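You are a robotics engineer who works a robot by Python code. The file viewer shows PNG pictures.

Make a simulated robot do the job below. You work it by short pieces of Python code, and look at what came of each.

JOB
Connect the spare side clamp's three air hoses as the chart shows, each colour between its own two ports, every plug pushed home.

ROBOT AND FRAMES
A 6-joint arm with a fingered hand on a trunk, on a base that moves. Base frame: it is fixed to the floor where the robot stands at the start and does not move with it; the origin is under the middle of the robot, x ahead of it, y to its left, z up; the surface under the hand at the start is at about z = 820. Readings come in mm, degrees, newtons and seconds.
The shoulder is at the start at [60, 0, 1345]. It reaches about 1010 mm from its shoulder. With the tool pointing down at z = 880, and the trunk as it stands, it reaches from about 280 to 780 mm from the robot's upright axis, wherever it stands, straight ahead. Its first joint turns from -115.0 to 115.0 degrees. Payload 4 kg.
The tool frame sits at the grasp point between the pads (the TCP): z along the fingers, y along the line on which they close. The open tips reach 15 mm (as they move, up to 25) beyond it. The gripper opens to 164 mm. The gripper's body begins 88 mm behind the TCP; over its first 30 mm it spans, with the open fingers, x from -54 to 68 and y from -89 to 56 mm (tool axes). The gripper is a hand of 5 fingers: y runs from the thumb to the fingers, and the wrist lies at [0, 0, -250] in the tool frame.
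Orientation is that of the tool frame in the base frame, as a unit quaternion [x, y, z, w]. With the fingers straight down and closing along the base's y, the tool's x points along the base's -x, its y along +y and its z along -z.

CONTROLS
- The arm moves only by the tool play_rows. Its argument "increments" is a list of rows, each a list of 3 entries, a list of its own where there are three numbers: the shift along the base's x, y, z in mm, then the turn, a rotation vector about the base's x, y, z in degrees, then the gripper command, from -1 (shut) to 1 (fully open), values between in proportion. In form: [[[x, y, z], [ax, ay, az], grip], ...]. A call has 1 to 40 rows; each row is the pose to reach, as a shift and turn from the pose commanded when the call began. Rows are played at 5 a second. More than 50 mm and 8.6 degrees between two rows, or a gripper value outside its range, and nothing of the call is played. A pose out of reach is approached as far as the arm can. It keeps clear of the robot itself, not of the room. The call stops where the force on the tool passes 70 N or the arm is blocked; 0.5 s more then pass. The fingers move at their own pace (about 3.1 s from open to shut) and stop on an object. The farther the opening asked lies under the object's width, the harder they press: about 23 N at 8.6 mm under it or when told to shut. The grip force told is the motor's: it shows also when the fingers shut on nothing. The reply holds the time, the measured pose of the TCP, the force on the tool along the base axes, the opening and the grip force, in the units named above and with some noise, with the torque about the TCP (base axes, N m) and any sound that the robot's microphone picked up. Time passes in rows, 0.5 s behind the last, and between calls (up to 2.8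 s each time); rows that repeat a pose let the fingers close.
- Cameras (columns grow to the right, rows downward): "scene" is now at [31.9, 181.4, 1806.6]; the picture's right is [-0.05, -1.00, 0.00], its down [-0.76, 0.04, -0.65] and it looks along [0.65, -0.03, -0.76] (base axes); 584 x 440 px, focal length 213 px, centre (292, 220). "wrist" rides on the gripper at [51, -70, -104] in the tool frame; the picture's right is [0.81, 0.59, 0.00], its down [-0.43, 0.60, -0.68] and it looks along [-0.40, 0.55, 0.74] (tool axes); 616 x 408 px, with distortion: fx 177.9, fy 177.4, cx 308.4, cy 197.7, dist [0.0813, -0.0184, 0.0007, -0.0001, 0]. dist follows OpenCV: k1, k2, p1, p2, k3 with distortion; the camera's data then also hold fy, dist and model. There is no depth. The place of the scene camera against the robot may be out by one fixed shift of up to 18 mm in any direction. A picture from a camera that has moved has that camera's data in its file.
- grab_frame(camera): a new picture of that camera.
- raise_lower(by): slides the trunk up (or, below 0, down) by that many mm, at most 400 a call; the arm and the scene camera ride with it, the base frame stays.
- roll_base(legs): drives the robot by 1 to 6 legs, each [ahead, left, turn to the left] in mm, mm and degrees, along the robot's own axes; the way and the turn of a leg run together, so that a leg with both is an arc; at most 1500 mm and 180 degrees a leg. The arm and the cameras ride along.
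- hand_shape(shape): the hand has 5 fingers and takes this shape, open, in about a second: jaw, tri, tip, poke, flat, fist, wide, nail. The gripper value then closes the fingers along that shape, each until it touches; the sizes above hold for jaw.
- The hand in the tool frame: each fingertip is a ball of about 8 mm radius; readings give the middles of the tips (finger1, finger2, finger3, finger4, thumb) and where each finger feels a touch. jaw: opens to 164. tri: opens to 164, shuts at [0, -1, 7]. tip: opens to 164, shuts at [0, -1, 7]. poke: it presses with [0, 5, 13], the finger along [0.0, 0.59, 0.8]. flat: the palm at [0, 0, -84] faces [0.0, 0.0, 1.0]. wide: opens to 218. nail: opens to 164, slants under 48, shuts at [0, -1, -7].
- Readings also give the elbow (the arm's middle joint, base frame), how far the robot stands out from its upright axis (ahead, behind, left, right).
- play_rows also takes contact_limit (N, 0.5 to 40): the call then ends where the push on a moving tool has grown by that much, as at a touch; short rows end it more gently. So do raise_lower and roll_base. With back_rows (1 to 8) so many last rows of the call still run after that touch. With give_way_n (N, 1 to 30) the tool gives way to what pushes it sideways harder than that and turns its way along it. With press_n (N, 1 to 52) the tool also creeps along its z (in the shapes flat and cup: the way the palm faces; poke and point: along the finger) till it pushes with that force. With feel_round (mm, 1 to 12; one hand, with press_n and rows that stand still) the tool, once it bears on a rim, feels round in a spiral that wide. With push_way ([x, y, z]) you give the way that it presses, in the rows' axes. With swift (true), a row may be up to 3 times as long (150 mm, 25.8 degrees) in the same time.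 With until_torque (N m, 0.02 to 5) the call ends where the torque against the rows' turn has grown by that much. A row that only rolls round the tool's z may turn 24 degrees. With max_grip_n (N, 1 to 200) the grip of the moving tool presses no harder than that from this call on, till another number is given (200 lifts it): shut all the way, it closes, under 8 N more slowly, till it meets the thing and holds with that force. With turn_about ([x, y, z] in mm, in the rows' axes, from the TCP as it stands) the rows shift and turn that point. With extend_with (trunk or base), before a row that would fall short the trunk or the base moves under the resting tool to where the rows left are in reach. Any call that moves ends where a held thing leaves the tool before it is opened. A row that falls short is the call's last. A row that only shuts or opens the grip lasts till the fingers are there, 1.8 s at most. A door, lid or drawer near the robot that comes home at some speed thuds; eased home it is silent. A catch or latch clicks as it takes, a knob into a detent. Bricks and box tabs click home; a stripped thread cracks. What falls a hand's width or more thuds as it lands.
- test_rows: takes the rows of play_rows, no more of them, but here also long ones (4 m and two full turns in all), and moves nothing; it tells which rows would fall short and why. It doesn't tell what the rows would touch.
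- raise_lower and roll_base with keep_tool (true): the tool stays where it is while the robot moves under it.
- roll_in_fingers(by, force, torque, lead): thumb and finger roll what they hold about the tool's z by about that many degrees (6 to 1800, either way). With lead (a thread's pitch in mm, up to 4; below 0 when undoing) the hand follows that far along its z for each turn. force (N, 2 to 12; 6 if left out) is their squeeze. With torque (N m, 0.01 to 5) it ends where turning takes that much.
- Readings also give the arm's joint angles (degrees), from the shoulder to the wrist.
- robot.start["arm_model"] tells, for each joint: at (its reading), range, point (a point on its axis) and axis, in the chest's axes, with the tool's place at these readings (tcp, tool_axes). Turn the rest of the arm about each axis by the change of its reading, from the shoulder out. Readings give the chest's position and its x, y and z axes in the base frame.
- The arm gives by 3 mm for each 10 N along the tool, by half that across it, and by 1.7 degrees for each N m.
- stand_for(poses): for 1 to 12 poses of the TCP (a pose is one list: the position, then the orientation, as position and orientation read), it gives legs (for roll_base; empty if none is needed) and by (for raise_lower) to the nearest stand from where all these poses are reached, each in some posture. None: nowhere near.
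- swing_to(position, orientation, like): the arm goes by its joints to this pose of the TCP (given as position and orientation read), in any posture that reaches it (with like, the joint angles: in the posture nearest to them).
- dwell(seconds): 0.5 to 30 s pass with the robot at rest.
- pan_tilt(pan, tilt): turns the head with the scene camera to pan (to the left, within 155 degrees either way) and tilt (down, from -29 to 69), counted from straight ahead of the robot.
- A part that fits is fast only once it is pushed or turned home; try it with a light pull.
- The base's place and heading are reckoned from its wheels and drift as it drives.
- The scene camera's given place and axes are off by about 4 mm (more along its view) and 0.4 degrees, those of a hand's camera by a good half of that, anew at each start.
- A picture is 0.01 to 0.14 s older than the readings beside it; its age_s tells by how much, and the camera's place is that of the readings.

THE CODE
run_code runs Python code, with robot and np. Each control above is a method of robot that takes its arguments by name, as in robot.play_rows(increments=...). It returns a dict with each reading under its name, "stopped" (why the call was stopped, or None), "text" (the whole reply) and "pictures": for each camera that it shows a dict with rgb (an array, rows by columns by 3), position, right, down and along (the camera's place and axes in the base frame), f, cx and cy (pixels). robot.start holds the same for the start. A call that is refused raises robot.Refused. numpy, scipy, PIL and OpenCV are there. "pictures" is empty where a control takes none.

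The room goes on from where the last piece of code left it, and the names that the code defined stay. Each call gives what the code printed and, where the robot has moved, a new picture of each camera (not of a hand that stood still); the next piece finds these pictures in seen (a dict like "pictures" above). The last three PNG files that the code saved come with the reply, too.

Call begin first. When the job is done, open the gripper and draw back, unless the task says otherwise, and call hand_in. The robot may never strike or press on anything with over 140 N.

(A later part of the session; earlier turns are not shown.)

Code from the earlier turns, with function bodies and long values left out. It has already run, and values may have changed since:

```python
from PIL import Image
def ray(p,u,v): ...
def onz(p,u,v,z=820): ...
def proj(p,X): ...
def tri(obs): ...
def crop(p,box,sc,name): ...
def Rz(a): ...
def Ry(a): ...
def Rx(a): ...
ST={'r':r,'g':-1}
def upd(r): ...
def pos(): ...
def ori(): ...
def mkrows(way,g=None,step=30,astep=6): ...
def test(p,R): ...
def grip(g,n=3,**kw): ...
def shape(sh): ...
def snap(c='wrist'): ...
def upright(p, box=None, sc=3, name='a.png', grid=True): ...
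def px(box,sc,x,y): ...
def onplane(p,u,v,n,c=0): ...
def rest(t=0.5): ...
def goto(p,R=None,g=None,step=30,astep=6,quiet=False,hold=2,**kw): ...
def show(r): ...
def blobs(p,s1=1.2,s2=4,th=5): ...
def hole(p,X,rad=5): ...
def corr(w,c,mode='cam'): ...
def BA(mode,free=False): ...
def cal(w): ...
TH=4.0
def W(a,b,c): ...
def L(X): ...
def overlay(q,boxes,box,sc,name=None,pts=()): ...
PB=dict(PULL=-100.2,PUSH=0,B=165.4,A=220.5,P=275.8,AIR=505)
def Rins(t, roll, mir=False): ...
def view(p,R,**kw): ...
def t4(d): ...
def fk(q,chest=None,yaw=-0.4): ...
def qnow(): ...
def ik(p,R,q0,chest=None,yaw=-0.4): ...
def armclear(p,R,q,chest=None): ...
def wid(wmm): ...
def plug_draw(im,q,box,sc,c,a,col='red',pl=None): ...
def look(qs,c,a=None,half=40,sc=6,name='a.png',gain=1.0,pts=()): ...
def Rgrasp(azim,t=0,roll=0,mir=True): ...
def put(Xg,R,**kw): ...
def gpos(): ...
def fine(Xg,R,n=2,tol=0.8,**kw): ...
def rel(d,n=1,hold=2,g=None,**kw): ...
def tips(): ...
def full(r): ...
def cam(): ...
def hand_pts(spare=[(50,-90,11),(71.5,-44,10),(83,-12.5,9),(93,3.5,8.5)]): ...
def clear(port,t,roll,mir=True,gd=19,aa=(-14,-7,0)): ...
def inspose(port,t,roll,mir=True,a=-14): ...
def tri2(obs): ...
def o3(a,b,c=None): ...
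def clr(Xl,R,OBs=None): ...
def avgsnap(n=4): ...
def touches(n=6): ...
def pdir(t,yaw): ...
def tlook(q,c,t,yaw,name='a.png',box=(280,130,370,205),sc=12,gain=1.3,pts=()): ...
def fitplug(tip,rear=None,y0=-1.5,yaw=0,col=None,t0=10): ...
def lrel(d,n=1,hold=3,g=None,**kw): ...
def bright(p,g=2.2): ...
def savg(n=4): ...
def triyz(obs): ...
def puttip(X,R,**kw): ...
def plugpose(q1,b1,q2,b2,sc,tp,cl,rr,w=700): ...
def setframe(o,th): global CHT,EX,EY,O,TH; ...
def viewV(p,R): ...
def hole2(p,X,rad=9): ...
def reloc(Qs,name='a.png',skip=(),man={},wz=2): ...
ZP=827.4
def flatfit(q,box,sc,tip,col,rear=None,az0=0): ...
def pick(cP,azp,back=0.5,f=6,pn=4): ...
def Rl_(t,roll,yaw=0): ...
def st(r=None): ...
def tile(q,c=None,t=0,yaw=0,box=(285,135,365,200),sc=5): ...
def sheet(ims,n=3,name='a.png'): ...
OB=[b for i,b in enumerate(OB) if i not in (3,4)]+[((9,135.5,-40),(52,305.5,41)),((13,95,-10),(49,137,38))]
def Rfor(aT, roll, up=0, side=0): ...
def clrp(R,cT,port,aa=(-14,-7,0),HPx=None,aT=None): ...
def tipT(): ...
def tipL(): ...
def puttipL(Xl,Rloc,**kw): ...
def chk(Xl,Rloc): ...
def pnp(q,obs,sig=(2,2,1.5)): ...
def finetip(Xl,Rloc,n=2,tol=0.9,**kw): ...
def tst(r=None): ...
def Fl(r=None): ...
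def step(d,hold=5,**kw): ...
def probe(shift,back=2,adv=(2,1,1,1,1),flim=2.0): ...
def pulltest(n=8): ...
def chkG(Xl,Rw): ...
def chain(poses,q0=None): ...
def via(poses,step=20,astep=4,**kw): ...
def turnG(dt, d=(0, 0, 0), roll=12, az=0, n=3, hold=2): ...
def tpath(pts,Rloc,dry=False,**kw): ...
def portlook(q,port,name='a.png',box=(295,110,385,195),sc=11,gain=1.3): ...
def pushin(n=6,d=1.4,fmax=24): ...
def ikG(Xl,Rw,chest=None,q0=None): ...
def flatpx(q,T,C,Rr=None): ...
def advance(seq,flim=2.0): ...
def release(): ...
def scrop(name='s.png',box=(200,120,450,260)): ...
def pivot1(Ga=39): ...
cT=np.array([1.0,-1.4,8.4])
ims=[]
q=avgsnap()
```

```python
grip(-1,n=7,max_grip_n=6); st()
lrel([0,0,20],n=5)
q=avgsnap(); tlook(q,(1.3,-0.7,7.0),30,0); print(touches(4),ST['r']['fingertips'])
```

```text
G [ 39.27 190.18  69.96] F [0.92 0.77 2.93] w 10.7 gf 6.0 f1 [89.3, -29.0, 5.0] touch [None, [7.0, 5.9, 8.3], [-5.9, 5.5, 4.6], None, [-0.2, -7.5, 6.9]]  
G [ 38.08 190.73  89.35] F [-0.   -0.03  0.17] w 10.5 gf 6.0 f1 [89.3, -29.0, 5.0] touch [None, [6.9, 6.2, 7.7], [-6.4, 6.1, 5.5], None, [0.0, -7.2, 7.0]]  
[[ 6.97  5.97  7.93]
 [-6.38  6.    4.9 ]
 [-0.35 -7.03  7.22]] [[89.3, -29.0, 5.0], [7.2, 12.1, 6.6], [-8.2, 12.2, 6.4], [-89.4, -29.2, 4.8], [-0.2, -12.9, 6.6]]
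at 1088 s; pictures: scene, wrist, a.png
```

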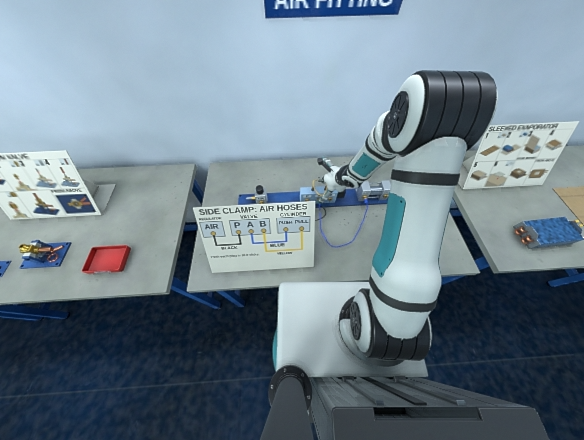

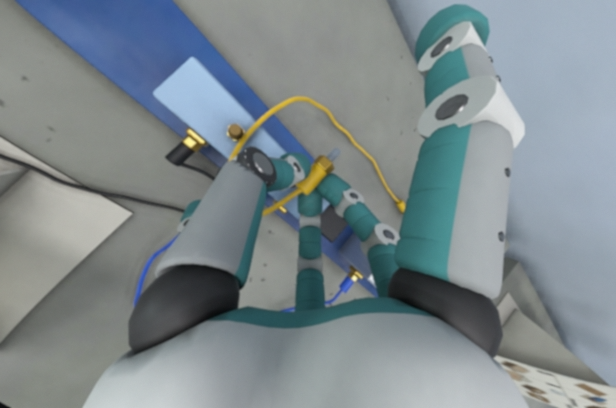

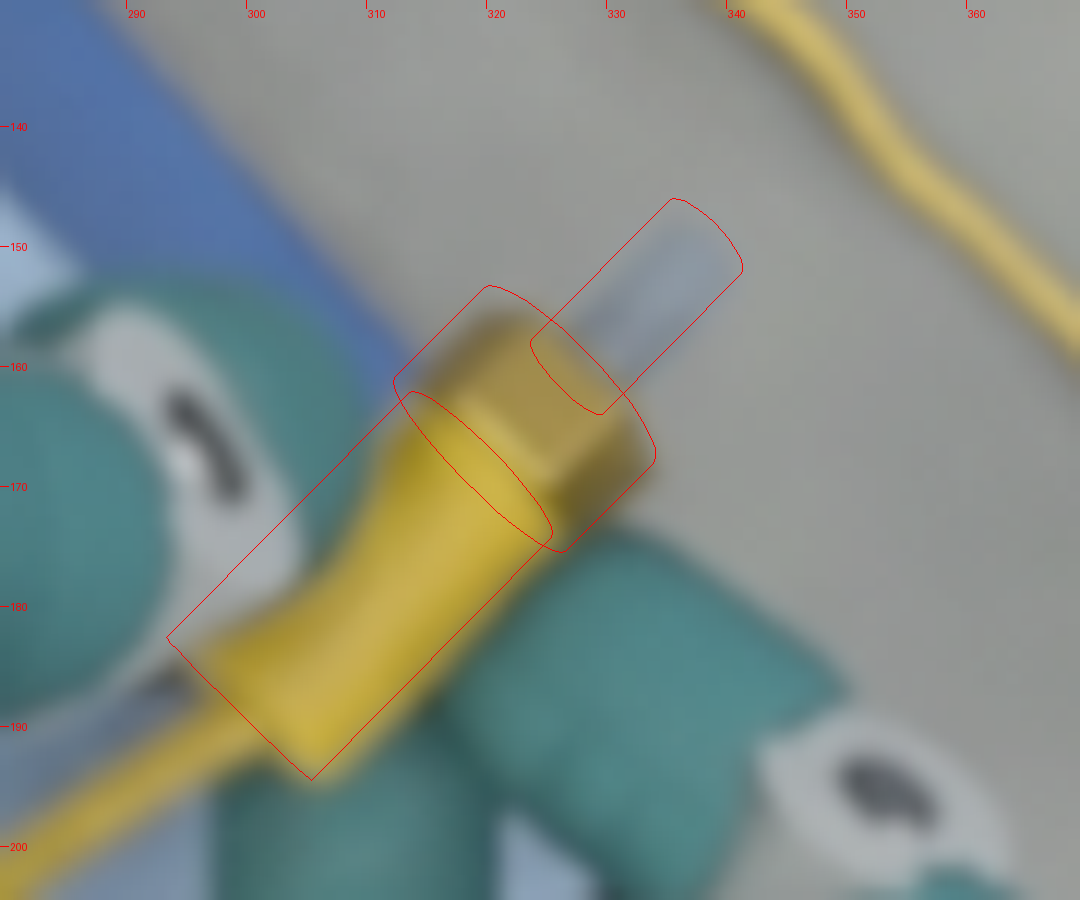

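```python
cT,tt=fitplug((337.6,149.8),rear=(299.8,188.8),col=(323.0,165.0),y0=-0.5,yaw=0,t0=30); aT=pdir(tt,0)
OB.append(((-32,PB['A']-7.5,-7.5),(9,PB['A']+7.5,7.5))); OB.append(((-32,PB['PUSH']-7.5,-7.5),(9,PB['PUSH']+7.5,7.5)))
OB[3]=((24,184.7,39),(36,196.7,64)); OB[4]=((24,244.6,39),(36,256.6,64))
for roll in (22,25,28,31,34): print(roll,clrp(Rfor(aT,roll),cT,'B',aa=(-14,-7,0,6),aT=aT).round(1),chk((0,PB['B'],0),Rfor(aT,roll)))
```

```text
c [ 1.3  -0.5   6.93] t 31.0 tip [27.89 -0.5  22.88] res [-0.06  0.16 -0.09  0.06  0.13 -0.2   0.02]
22 [ 3.2  8.  23.2 12.  15.6 73.8] (123, np.float64(0.0), array([ 13.,  46., 122., 117.,  30., -34.]))
25 [ 5.7  8.  22.9 14.2 15.6 74.8] (128, np.float64(0.0), array([ 15.,  47., 121., 112.,  33., -30.]))
28 [ 5.9  8.  22.4 16.6 15.6 76.1] (133, np.float64(0.0), array([ 16.,  48., 120., 109.,  36., -27.]))
31 [ 6.   8.  21.9 19.  15.6 77.6] (135, np.float64(0.0), array([ 17.,  49., 119., 106.,  38., -24.]))
34 [ 5.9  8.  21.5 21.4 15.6 79.4] (134, np.float64(0.0), array([ 19.,  50., 118., 103.,  41., -21.]))
at 1088 s; pictures: none, as the robot has not moved
```

```python
RI=Rfor(aT,27)
pts=[(5,182,100),(-22,168,62),(-20,165.4,28),(-12,165.4,8)]
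if tpath(pts,RI):
    finetip((-7,PB['B'],2),RI); tst()
q=avgsnap(); portlook(q,'B')
```

```text
(5, 182, 100) (96, np.float64(0.0), array([ 13.,  31., 126.,  97.,  31.,  -9.])) [83. 51. 59. 91. 60. 99.]
    F [-0.08  0.4   0.6 ] 
(-22, 168, 62) (103, np.float64(0.0), array([ 16.,  36., 128., 104.,  34., -21.])) [47. 52. 65. 78. 62. 99.]
    F [ 0.1 -0.1 -0.8] 
(-20, 165.4, 28) (114, np.float64(0.0), array([ 17.,  42., 126., 109.,  35., -27.])) [17. 47. 57. 44. 41. 99.]
    F [ 0.08 -0.5   0.  ] 
(-12, 165.4, 8) (124, np.float64(0.0), array([ 16.,  46., 123., 111.,  35., -29.])) [ 7. 39. 40. 24. 30. 99.]
    F [ 0.01  0.3  -0.4 ] 
tip [ -4.19 165.96   1.82] ang [-0.06 -0.15  0.16]
tip [ -4.19 165.96   1.82] G [-36.77 167.36   1.67] F [-0.12 -0.16 -0.05] w 11.8 gf 6.0 f1 [89.3, -29.0, 5.0] touch [None, [7.3, 5.8, 8.6], [-6.7, 5.9, 5.2], None, [-0.2, -7.0, 6.1]]
at 1096 s; pictures: scene, wrist, a.png
```

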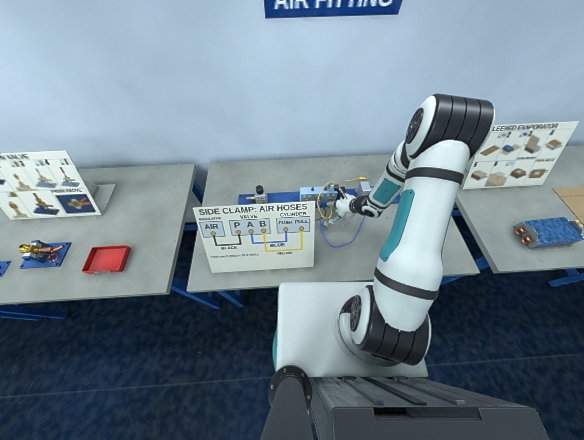

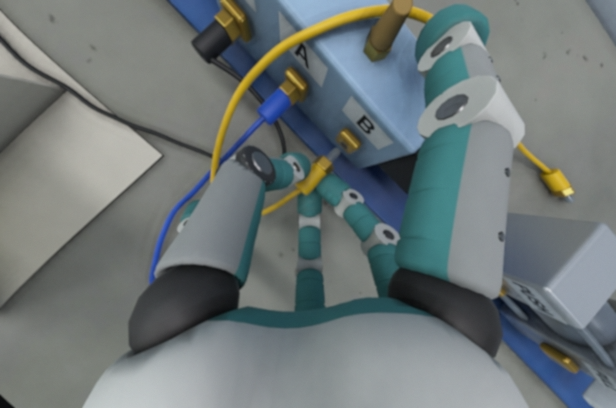

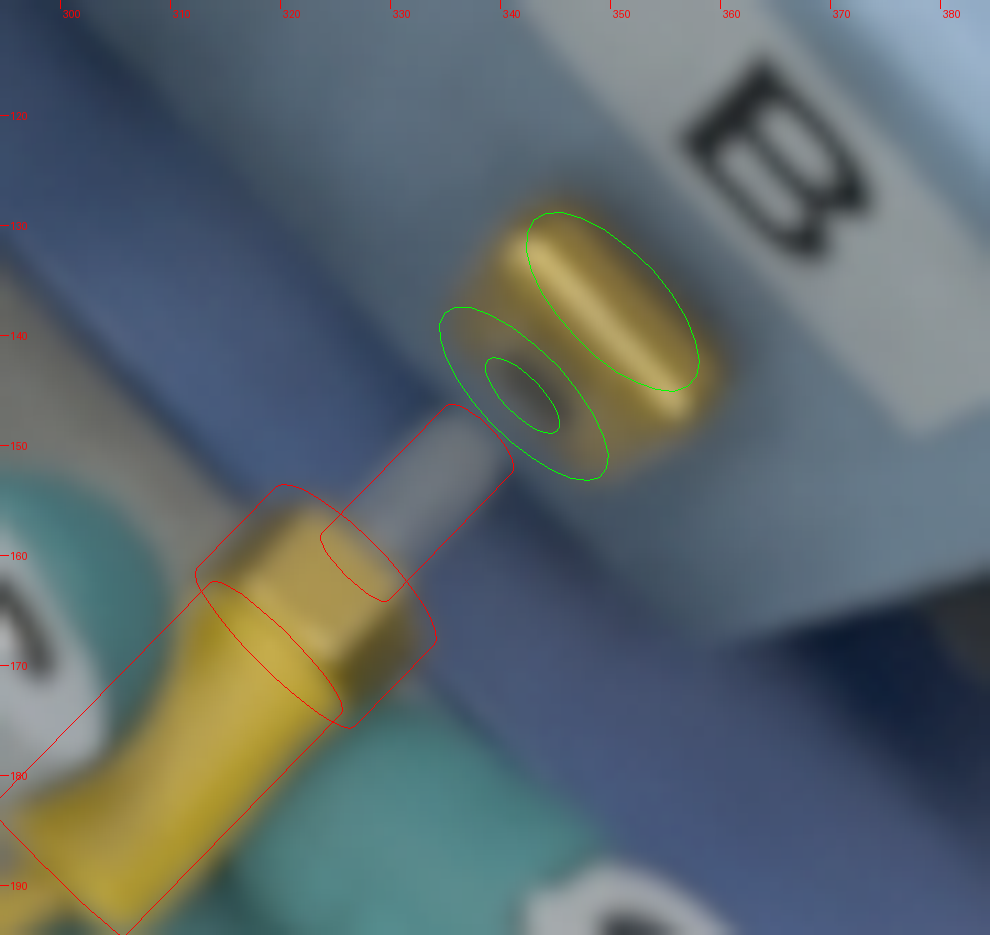

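```python
sheet(advance([[1.8,-0.3,0],1.4,1.3,1.3,1.3,1.3]))
```

```text
tip [ -2.68 166.1    1.92] F [-0.19  0.05 -0.27] gf 5.6 w 11.4 [None, [7.9, 6.2, 8.2], [-7.1, 6.3, 5.1], None, [0.1, -6.6, 7.1]]
tip [ -2.44 164.59   1.12] F [ 0.24  0.22 -0.09] gf 5.8 w 10.5 [None, [7.2, 5.8, 6.8], [-6.0, 6.0, 5.4], None, [-0.9, -7.6, 7.2]]
tip [  0.38 165.18   1.32] F [-0.19 -0.13 -0.07] gf 6.1 w 10.5 [None, [7.3, 5.6, 8.4], [-6.3, 6.1, 5.1], None, [0.0, -7.3, 6.9]]
tip [ -0.74 164.52   1.32] F [ 0.08  0.19 -0.03] gf 6.4 w 10.5 [None, [7.2, 6.0, 7.9], [-6.2, 6.6, 4.6], None, [-0.3, -7.0, 6.9]]
tip [  1.96 166.51   0.57] F [-0.04  0.04  0.54] gf 5.7 w 10.1 [None, [7.2, 5.6, 7.6], [-6.5, 6.7, 4.2], None, [-0.3, -6.6, 7.6]]
tip [  2.22 165.99   0.33] F [-2.16 -0.49  0.47] gf 6.2 w 10.1 [None, [6.0, 5.8, 8.7], [-6.5, 6.1, 4.0], None, [-0.1, -6.3, 7.2]]
at 1104 s; pictures: scene, wrist, a.png
```

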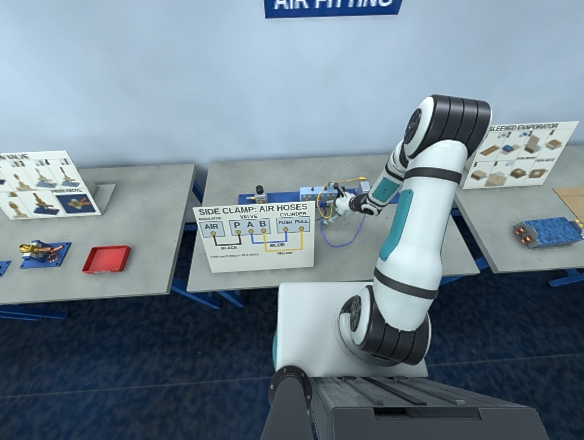

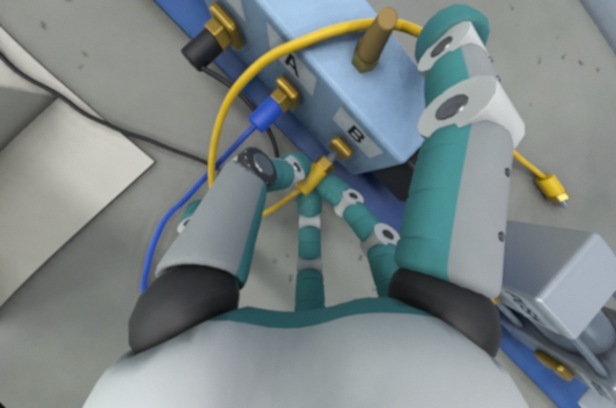

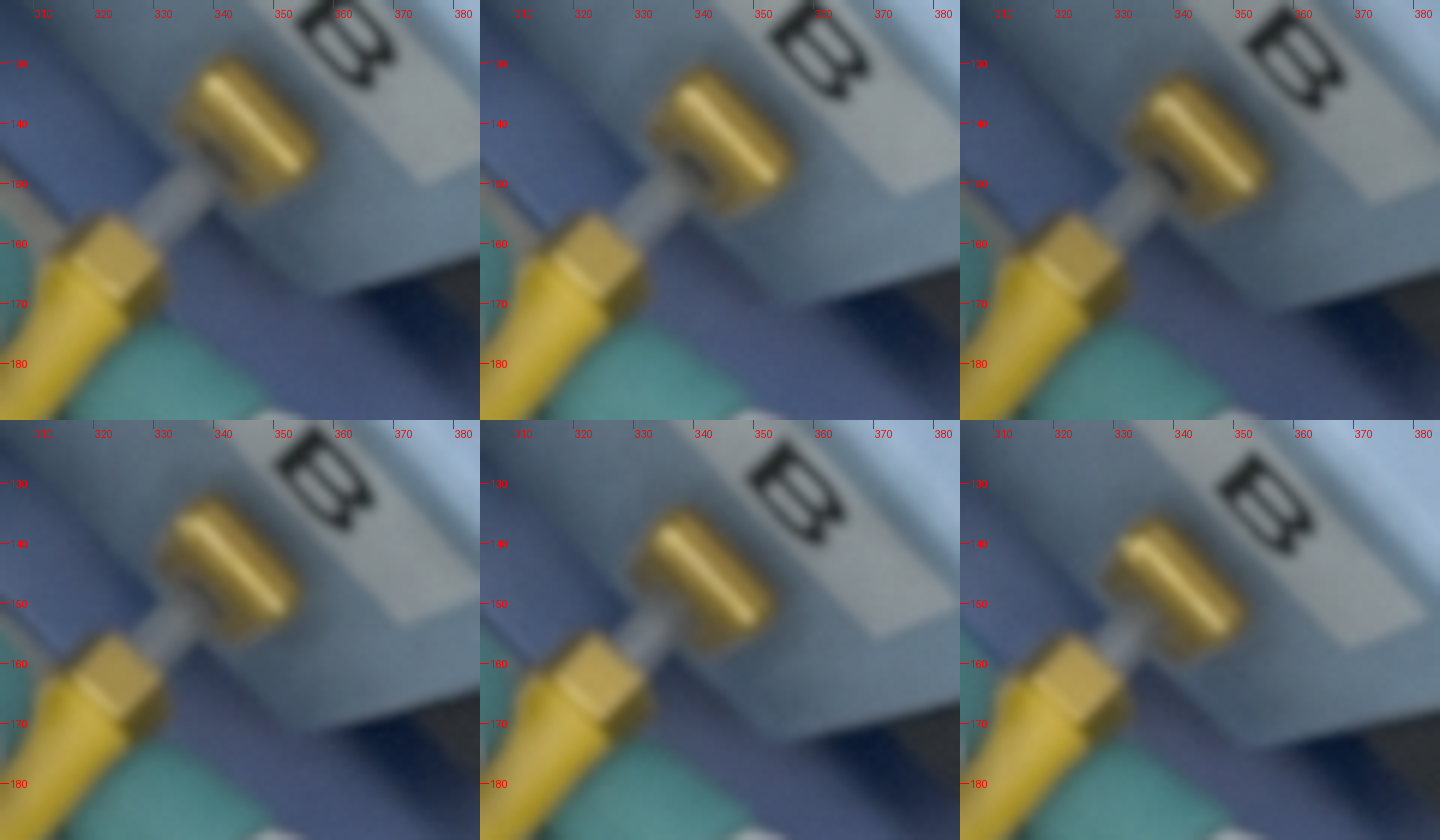

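```python
ims=[]
step([1.3,0,0.4],hold=1)
for f,n in ((12,2),(18,2)):
    grip(-1,n=3,max_grip_n=f); ims+=pushin(n)
sheet(ims,n=4)
```

```text
tip [  4.38 164.97   0.94] F [-2.57 -0.29  0.4 ] gf 5.8 w 10.1 [None, [7.0, 6.1, 9.4], [-6.6, 5.9, 5.1], None, [0.1, -6.8, 6.9]]
tip [  4.68 165.48   1.68] F [-3.69 -0.55  0.53] gf 11.6 w 10.2 [None, [6.0, 6.6, 8.5], [-6.2, 6.3, 4.7], None, [0.4, -7.2, 6.2]] [89.3, -29.0, 5.0] [] 
tip [  6.49 165.67   1.25] F [-4.87 -0.93  0.33] gf 11.6 w 10.5 [None, [5.2, 5.1, 7.9], [-6.7, 6.1, 5.1], None, [0.2, -7.5, 5.7]] [89.3, -29.0, 5.0] [] 
tip [  6.3  165.36   1.19] F [-5.19 -1.96 -0.1 ] gf 18.0 w 10.3 [None, [6.8, 6.3, 8.7], [-6.1, 6.0, 5.9], None, [0.2, -7.2, 6.5]] [89.3, -29.0, 5.0] [] 
tip [  9.09 165.05   1.29] F [-6.4  -0.99  0.16] gf 17.9 w 10.3 [None, [5.6, 6.1, 8.1], [-6.6, 6.0, 4.7], None, [-0.4, -8.5, 6.1]] [89.3, -29.0, 5.0] []
at 1111 s; pictures: scene, wrist, a.png
```

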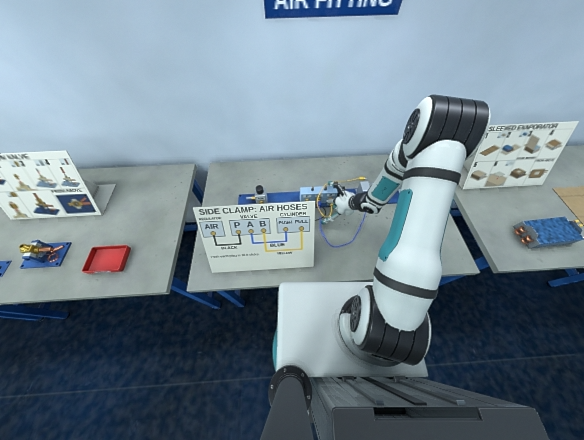

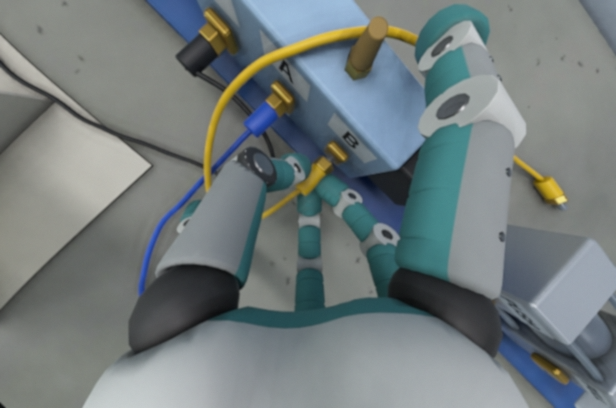

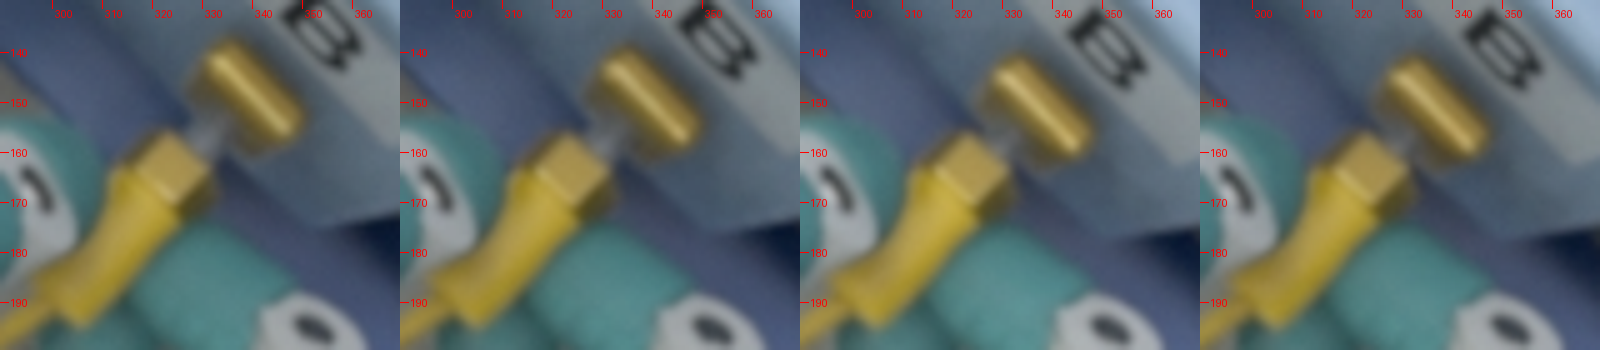

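```python
grip(-1,n=2,max_grip_n=200); sheet(pushin(14,fmax=26),n=4)
```

```text
tip [  9.39 165.04   1.29] F [-7.42 -1.67  0.16] gf 22.9 w 10.4 [None, [6.0, 6.2, 9.2], [-6.7, 5.3, 5.0], None, [0.1, -6.5, 6.1]] [89.3, -29.0, 5.0] [] 
tip [  8.89 165.16   0.29] F [-8.79 -1.71  0.95] gf 22.9 w 10.4 [None, [6.8, 5.7, 8.2], [-6.2, 6.4, 4.9], None, [0.4, -8.3, 6.3]] [89.3, -29.0, 5.0] [] 
tip [  9.79 165.03   1.19] F [-10.56  -1.72   2.04] gf 22.9 w 10.4 [None, [7.5, 6.5, 8.5], [-5.8, 6.5, 4.5], None, [0.3, -8.0, 6.1]] [89.3, -29.0, 5.0] [] 
tip [ 10.69 165.4    1.55] F [-12.68  -1.88   1.1 ] gf 22.9 w 10.5 [None, [7.6, 5.9, 9.0], [-6.1, 6.0, 4.6], None, [-0.5, -8.2, 6.1]] [89.3, -29.0, 5.0] [] 
tip [ 15.   165.15  -0.42] F [-9.98 -2.96  1.36] gf 22.9 w 10.5 [None, [7.1, 6.3, 9.0], [-6.2, 5.7, 5.9], None, [0.6, -8.4, 6.2]] [89.3, -29.0, 5.0] ['heard: snap']
at 1117 s; pictures: scene, wrist, a.png
```

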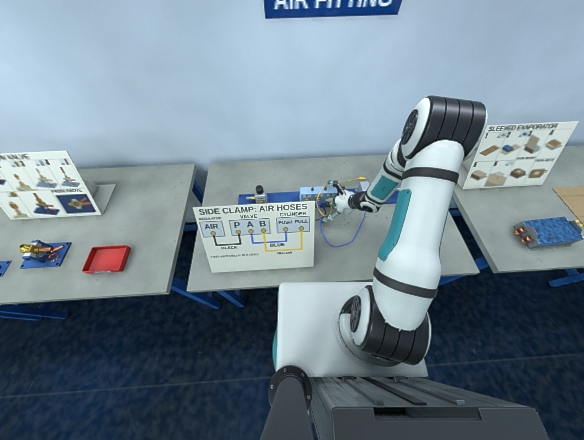

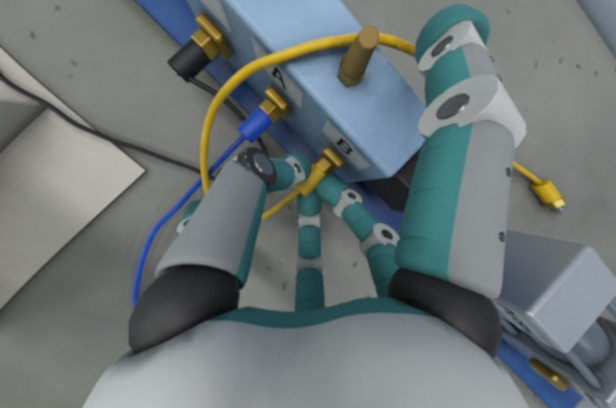

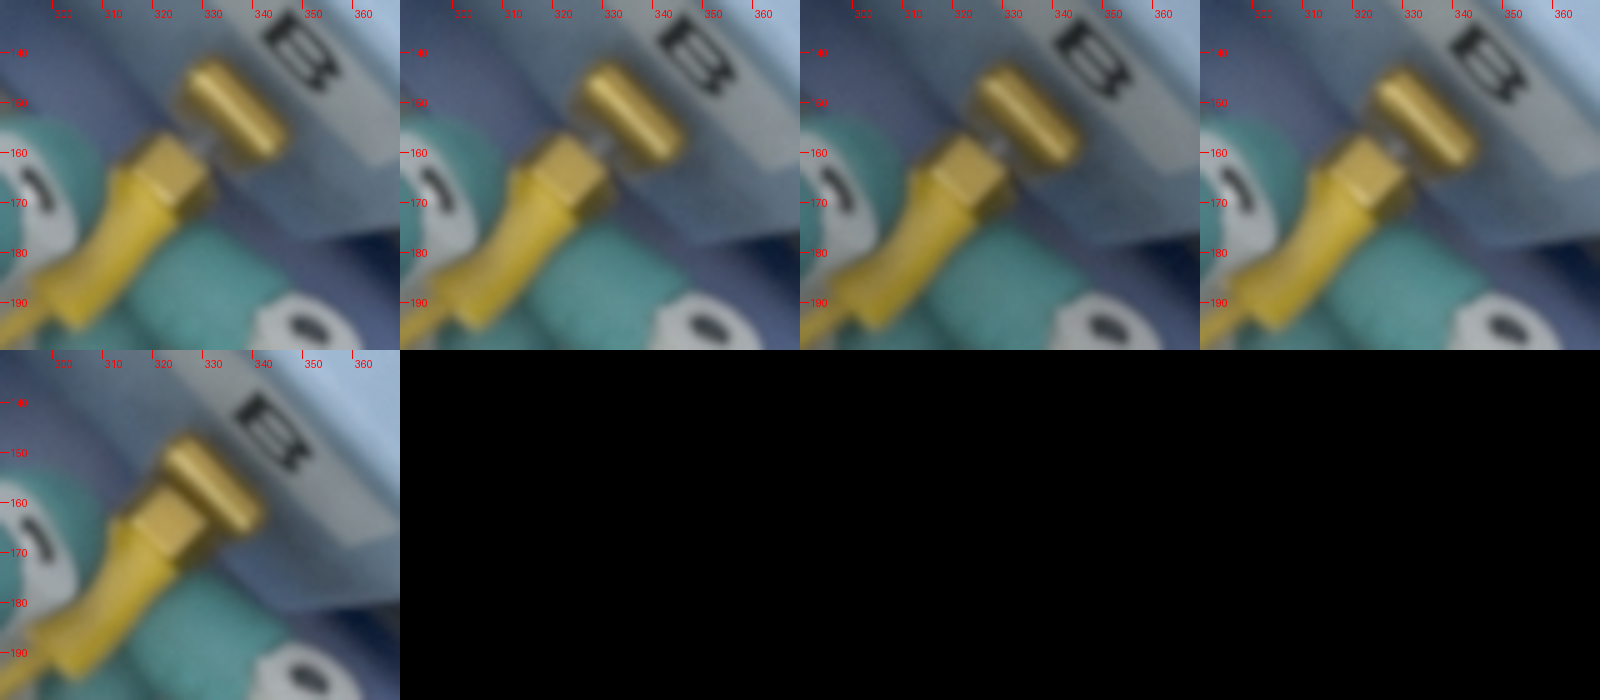

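```python
ims=pushin(2,d=1.3)
step([-6,0,-0.5],hold=1)
im=pulltest(10); sheet(ims+[tile(snap(),box=(290,130,370,200),sc=5)],n=3)
```

```text
tip [ 15.48 165.02  -0.38] F [-10.46  -2.35   0.78] gf 22.7 w 10.5 [None, [7.0, 6.0, 8.9], [-6.5, 6.6, 4.2], None, [0.3, -8.1, 6.4]] [89.3, -29.0, 5.0] [] 
tip [ 14.92 166.38  -0.13] F [-13.71  -4.16   0.07] gf 23.0 w 10.5 [None, [7.3, 5.9, 9.2], [-5.9, 6.4, 5.1], None, [-0.2, -7.4, 5.9]] [89.3, -29.0, 5.0] [] 
tip [ 13.6  164.74   0.44] F [-3.83 -2.72  0.35] gf 23.1 w 11.0 [None, [8.1, 5.6, 9.1], [-4.7, 6.3, 4.8], None, [0.1, -8.1, 5.4]]
tip [ 13.3  164.9    0.39] F [ 0.18 -2.7  -1.94] gf 23.2 w 11.0 [None, [7.9, 5.7, 9.0], [-5.6, 6.4, 4.4], None, [-0.1, -7.7, 5.2]]
tip [ 13.24 165.62  -0.16] F [ 2.85 -2.79 -1.55] gf 22.5 w 10.1 [None, [8.0, 5.2, 8.6], [-4.1, 6.1, 5.2], None, [0.3, -6.8, 6.1]]
tip [ 12.73 165.28  -0.08] F [ 5.49 -2.54 -2.12] gf 22.3 w 9.7 [None, [7.5, 6.0, 10.1], [-4.9, 5.6, 4.8], None, [0.2, -8.5, 6.1]]
tip [ 12.82 165.3    0.06] F [ 4.33 -2.84 -2.24] gf 23.4 w 9.7 [None, [7.9, 6.1, 10.2], [-5.5, 6.7, 4.9], None, [0.0, -7.8, 6.1]]
at 1125 s; pictures: scene, wrist, a.png
```

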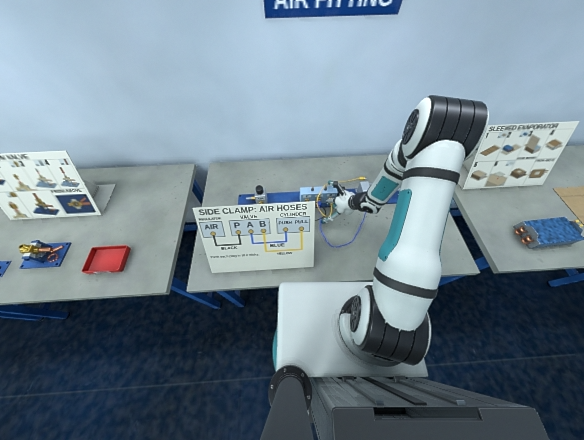

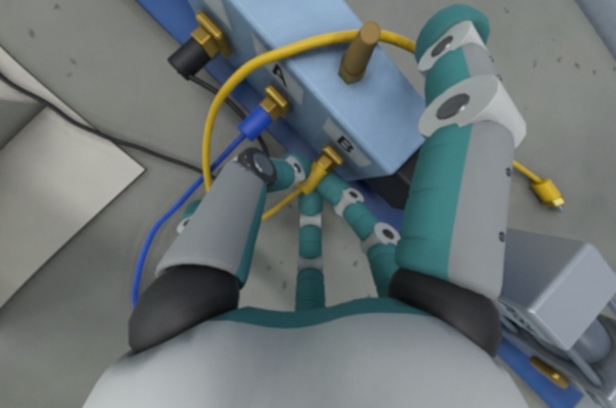

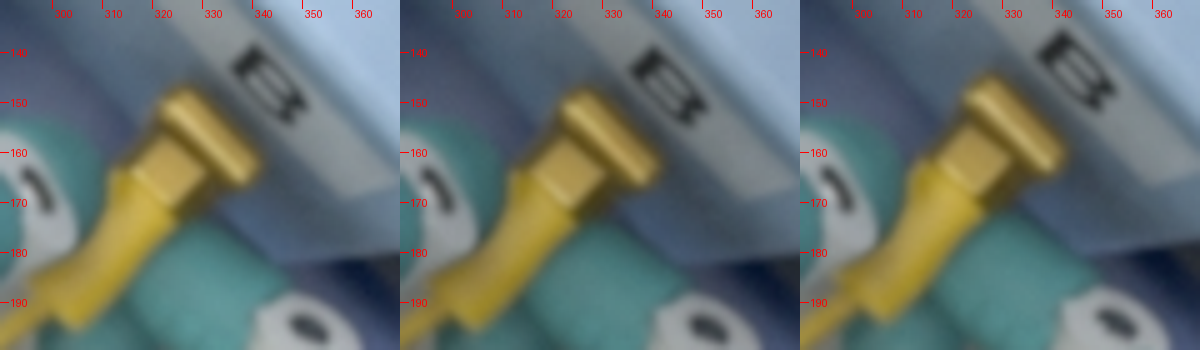

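```python
if release():
    via([((-35,145,110),Rz(TH)@RI)],step=15)
    rest(0.8); q=avgsnap(); s=savg()
    P1=[((20,100,160),Rl_(10,10,-15)),((100,30,140),Rl_(0,0,-55)),((150,-10,90),Rgrasp(-85,0))]
    chain(P1); grip(wid(27),n=1); via(P1,step=25,astep=5)
    rest(1); q=avgsnap(); Image.fromarray(q['rgb']).resize((1232,816),Image.BICUBIC).save('w.png'); print(qnow())
```

```text
G [-19.44 167.03  -0.05] F [ 0.08 -0.37  0.  ] w 17.8 gf 0.1 f1 [112.7, -36.0, -9.8] touch None  
G [-27.63 164.95   6.55] F [-0.08 -0.24 -0.06] w 21.9 gf 0.0 f1 [112.7, -36.0, -9.8] touch None  
G [-40.47 156.65  26.55] F [-0.23 -0.25  0.14] w 21.9 gf 0.0 f1 [112.7, -36.0, -9.8] touch None  
G [-34.54 145.78 110.09] F [-0.9   0.04 -0.6 ] w 21.9 gf 0.2 f1 [112.7, -36.0, -9.8] touch None  
[ 20 100 160] 155 0.0 [ 11.  30. 103.  16.  37.  80.] [99. 99. 99. 99. 99. 99.]
[100  30 140] 269 0.0 [ 11.  51.  69.  -0.  60. 130.] [99. 96. 95. 97. 99. 99.]
[150 -10  90] 239 0.0 [ 13.  68.  46.  -0.  67. 161.] [99. 76. 75. 99. 98. 99.]
G [ 20.89  99.37 159.52] F [-0.2   0.11  0.6 ] w 26.1 gf 0.1 f1 [112.7, -36.0, -9.8] touch None  
G [ 98.31  29.82 139.2 ] F [ 0.05  1.2  -0.6 ] w 26.1 gf 0.1 f1 [112.7, -36.0, -9.8] touch None  
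G [149.72 -10.15  90.3 ] F [-0.48  0.42  0.4 ] w 26.1 gf 0.0 f1 [112.7, -36.0, -9.8] touch None  
[ 13.   66.8  46.8   0.2  66.2 160.6]
at 1142 s; pictures: scene, wrist, w.png
```

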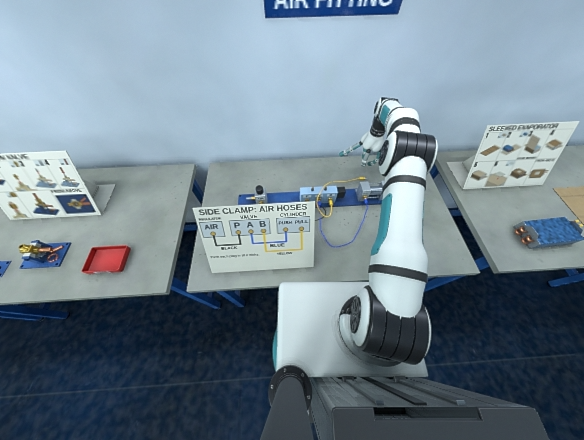

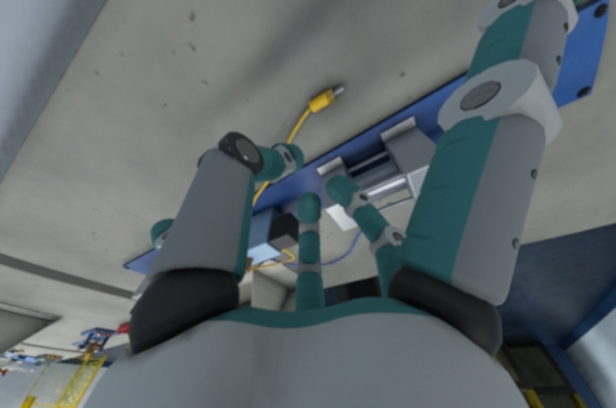

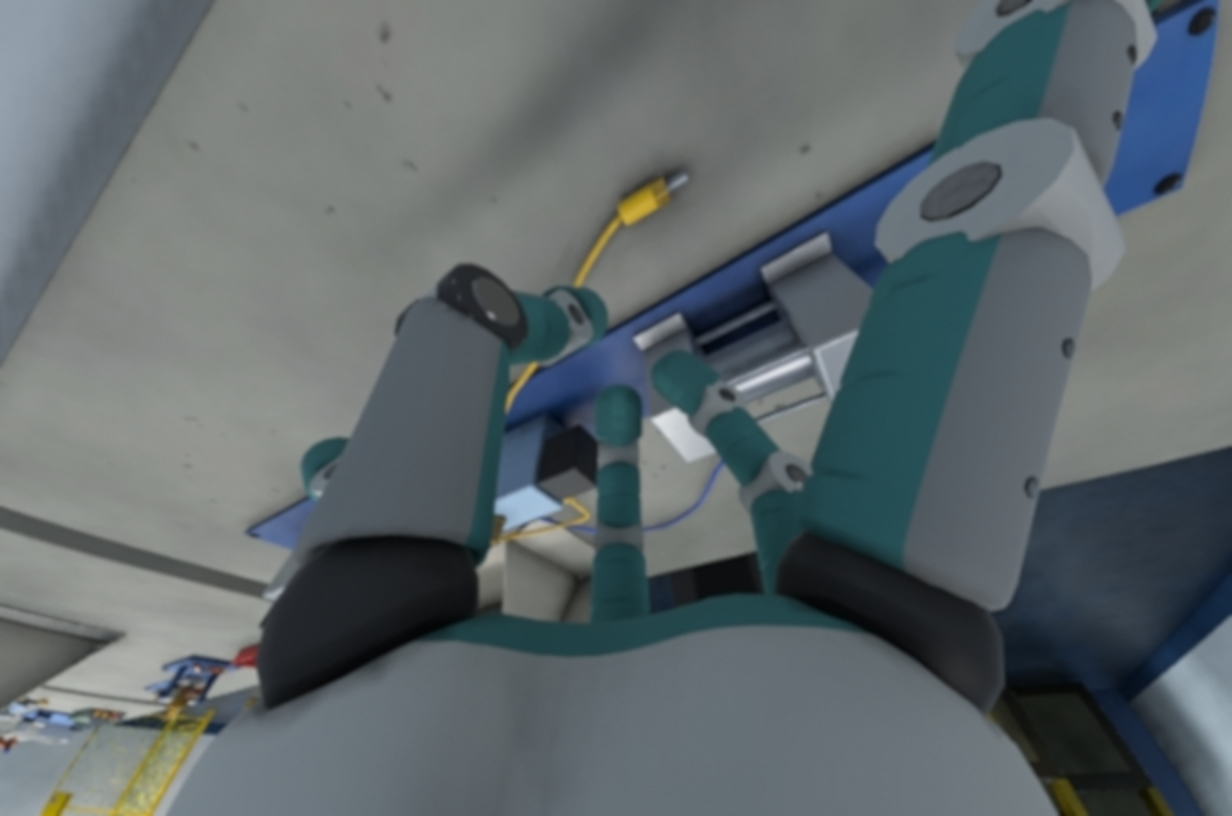

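```python
cP,azp=flatpx(q,(342.5,88.3),(330.5,94.5),(311,106.5))
print(chkG(L(cP)+[0,0,.6],Rgrasp(azp,0)), clr(L(cP)+[0,0,.6],Rz(-TH)@Rgrasp(azp,0),OB[:3]).round(0))
fine([cP[0],cP[1],875],Rgrasp(azp,0),step=20); q=avgsnap(); print(qnow())
look([q],cP,Rz(azp)[:,0],half=35,sc=12,gain=1.2)
```

```text
c [847.76  67.22 827.4 ] [157.44 -31.24 -43.1 ] az -93.4 res [ 0.43 -0.49 -0.32  0.72 -0.14 -0.19]
(160, np.float64(0.0), array([ 15.,  90.,  23.,  -0.,  67., 168.]), array([ 2.,  1.,  1.,  2.,  1., 99.])) [86. 36. 39. 96. 93. 99.]
fine err [-1.64 -0.29  1.4 ] ang [ 0.32 -0.17 -0.12]
[ 14.5  79.7  35.    0.4  65.1 167.8]
box (280, 106)
at 1146 s; pictures: scene, wrist, a.png
```

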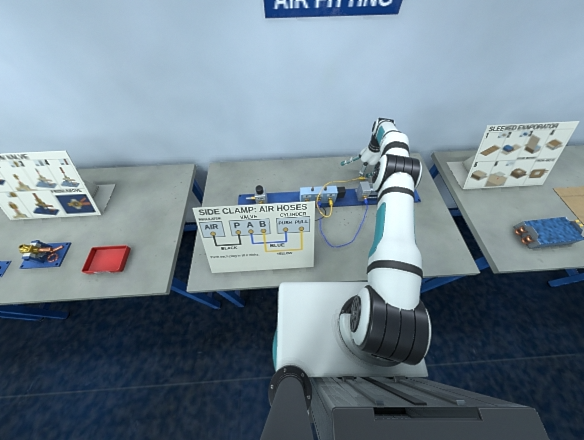

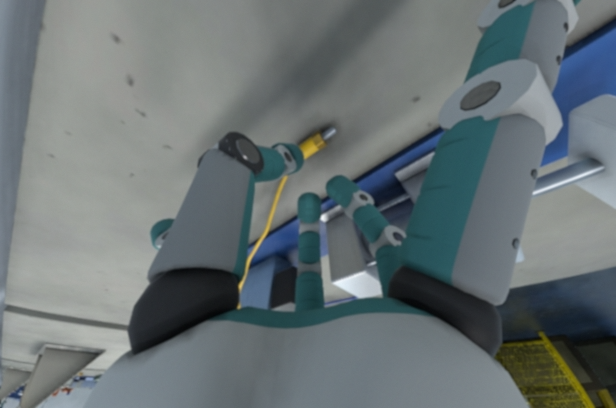

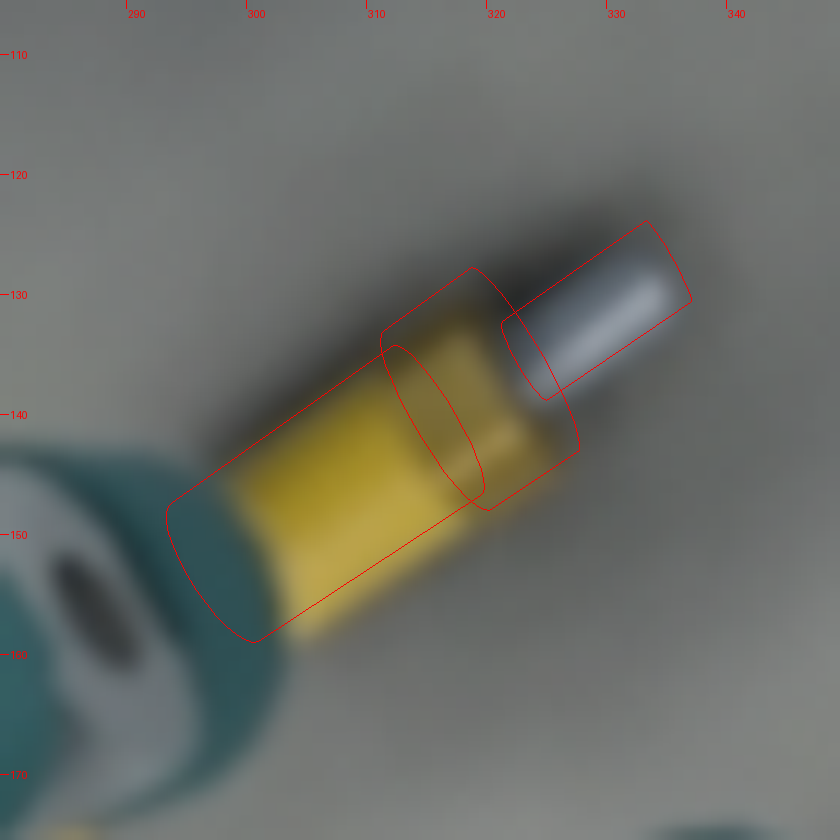

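```python
cP,azp=flatpx(q,(334.6,129.4),(319.4,139.8))
fine([cP[0],cP[1],845],Rgrasp(-93,0)); q=avgsnap(); print(qnow())
look([q],cP,Rz(azp)[:,0],half=35,sc=12,gain=1.2,pts=[[*gpos()[:2],ZP]])
```

```text
c [846.59  68.24 827.4 ] [156.31 -30.18 -43.1 ] az -93.5 res [-0.09  0.05  0.09 -0.06]
fine err [ 0.42 -0.37 -0.4 ] ang [-0.25 -0.07 -0.16]
[ 14.3  84.6  30.3  -0.2  64.8 167.8]
box (282, 125)
at 1149 s; pictures: scene, wrist, a.png
```

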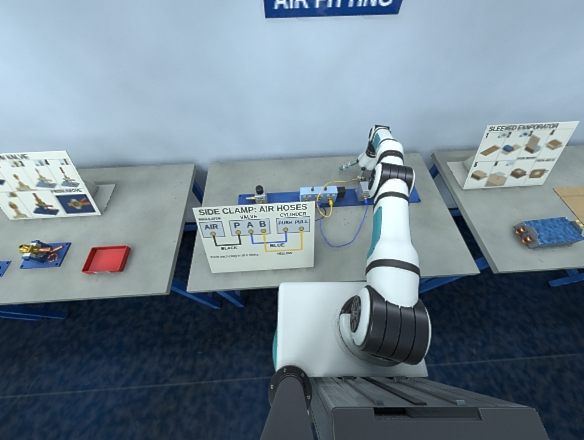

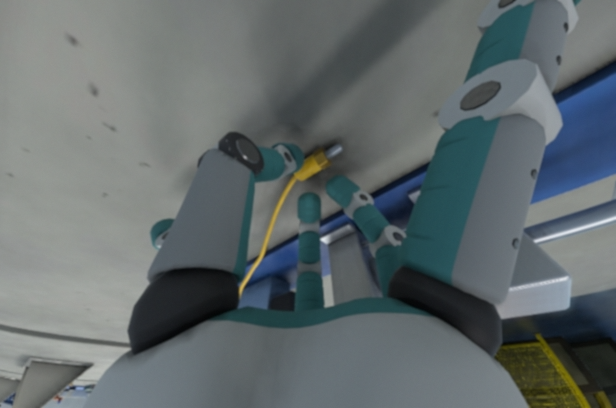

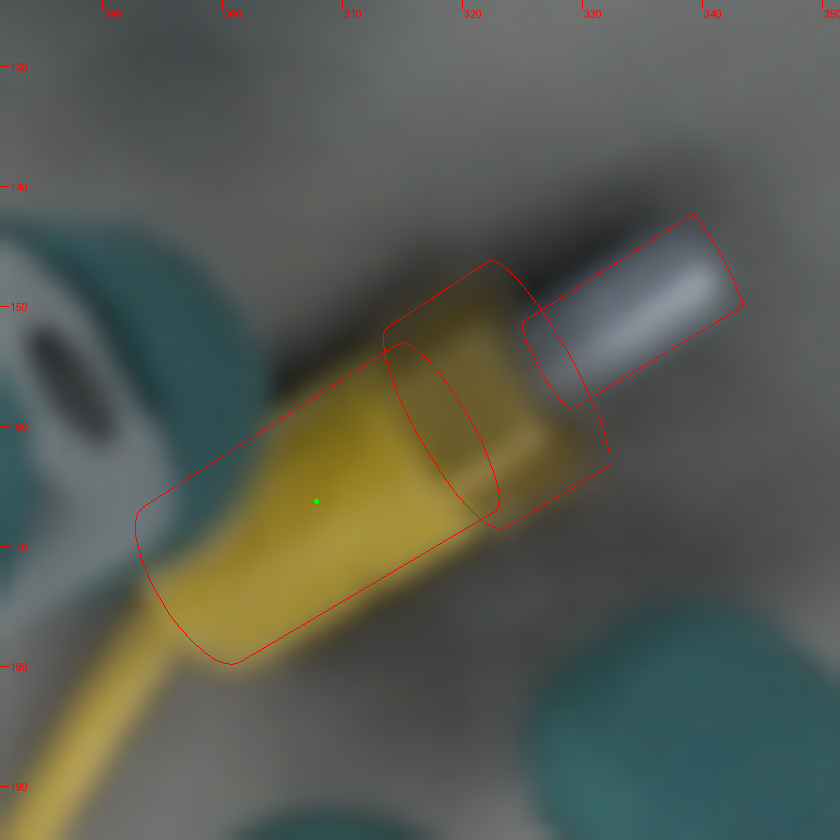

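```python
pick(cP,-93,back=0.7)
q=avgsnap(); tlook(q,(0.5,-1.5,8.5),0,0)
```

```text
fine err [ 0.57 -0.45  0.9 ] ang [-0.16  0.   -0.08]
t 1154.3 pos [845.8, 69.8, 835.4] F [0.2, 1.1, 1.3] T [-0.01, -0.01, -0.03] w 26.3 gf 0.1 q [14.2, 87.3, 0.0, 27.3, -0.2, 65.2, 167.8] STOP stopped in row 10: the force on the tool changed by as much as was asked; the commanded pose now lies on the row's line, as far along as the tool got
   >> touch: [-, [8.3, 17.2, 16.2], -, -, -]
   >> stopped in row 10: the force on the tool changed by as much as was asked; the commanded pose now lies on the row's line, as far along as the tool got
[0.98 0.74 1.  ] [[112.7, -36.0, -9.8], [12.8, 17.0, 7.3], [-12.0, 17.5, 7.6], [-111.0, -35.7, -8.7], [-0.4, -21.3, 7.0]]
time: 1157.6 | position: [846.1, 69.8, 835.3] | mean force: [0.08, 0.49, 4.22] | torque: [0.04, -0.04, 0.05] | gripper_width: 11.5 | finger_force: 6.4 | fingertips: [[90.1, -29.6, 5.1], [6.9, 11.2, 5.8], [-8.5, 12.2, 6.0], [-88.6, -29.8, 5.6], [0.0, -12.9, 7.5]] | touch: [-, [6.7, 6.6, 7.4], [-6.4, 5.9, 6.7], -, [-0.5, -8.9, 9.9]] | joint angles: [14.2, 87.5, 0.0, 27.0, -0.2, 65.3, 167.8]
t 1159.0 pos [844.2, 70.5, 848.8] F [0.1, 0.1, -0.45] T [0.01, 0.03, 0.0] w 11.5 gf 6.0 q [14.2, 84.5, 0.0, 30.7, -0.2, 64.6, 167.8] STOP None
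   >> touch: [-, [7.4, 4.3, 7.1], [-7.0, 6.2, 7.0], -, [-0.5, -7.7, 7.7]]
time: 1159.0 | position: [844.2, 70.5, 848.8] | mean force: [0.1, 0.1, -0.45] | torque: [0.01, 0.03, 0.0] | gripper_width: 11.5 | finger_force: 6.0 | fingertips: [[88.8, -29.4, 6.2], [6.9, 11.2, 5.8], [-7.6, 11.6, 5.7], [-88.6, -29.8, 5.6], [-0.2, -12.4, 5.6]] | touch: [-, [7.4, 4.3, 7.1], [-7.0, 6.2, 7.0], -, [-0.5, -7.7, 7.7]] | joint angles: [14.2, 84.5, 0.0, 30.7, -0.2, 64.6, 167.8]
at 1159 s; pictures: scene, wrist, a.png
```

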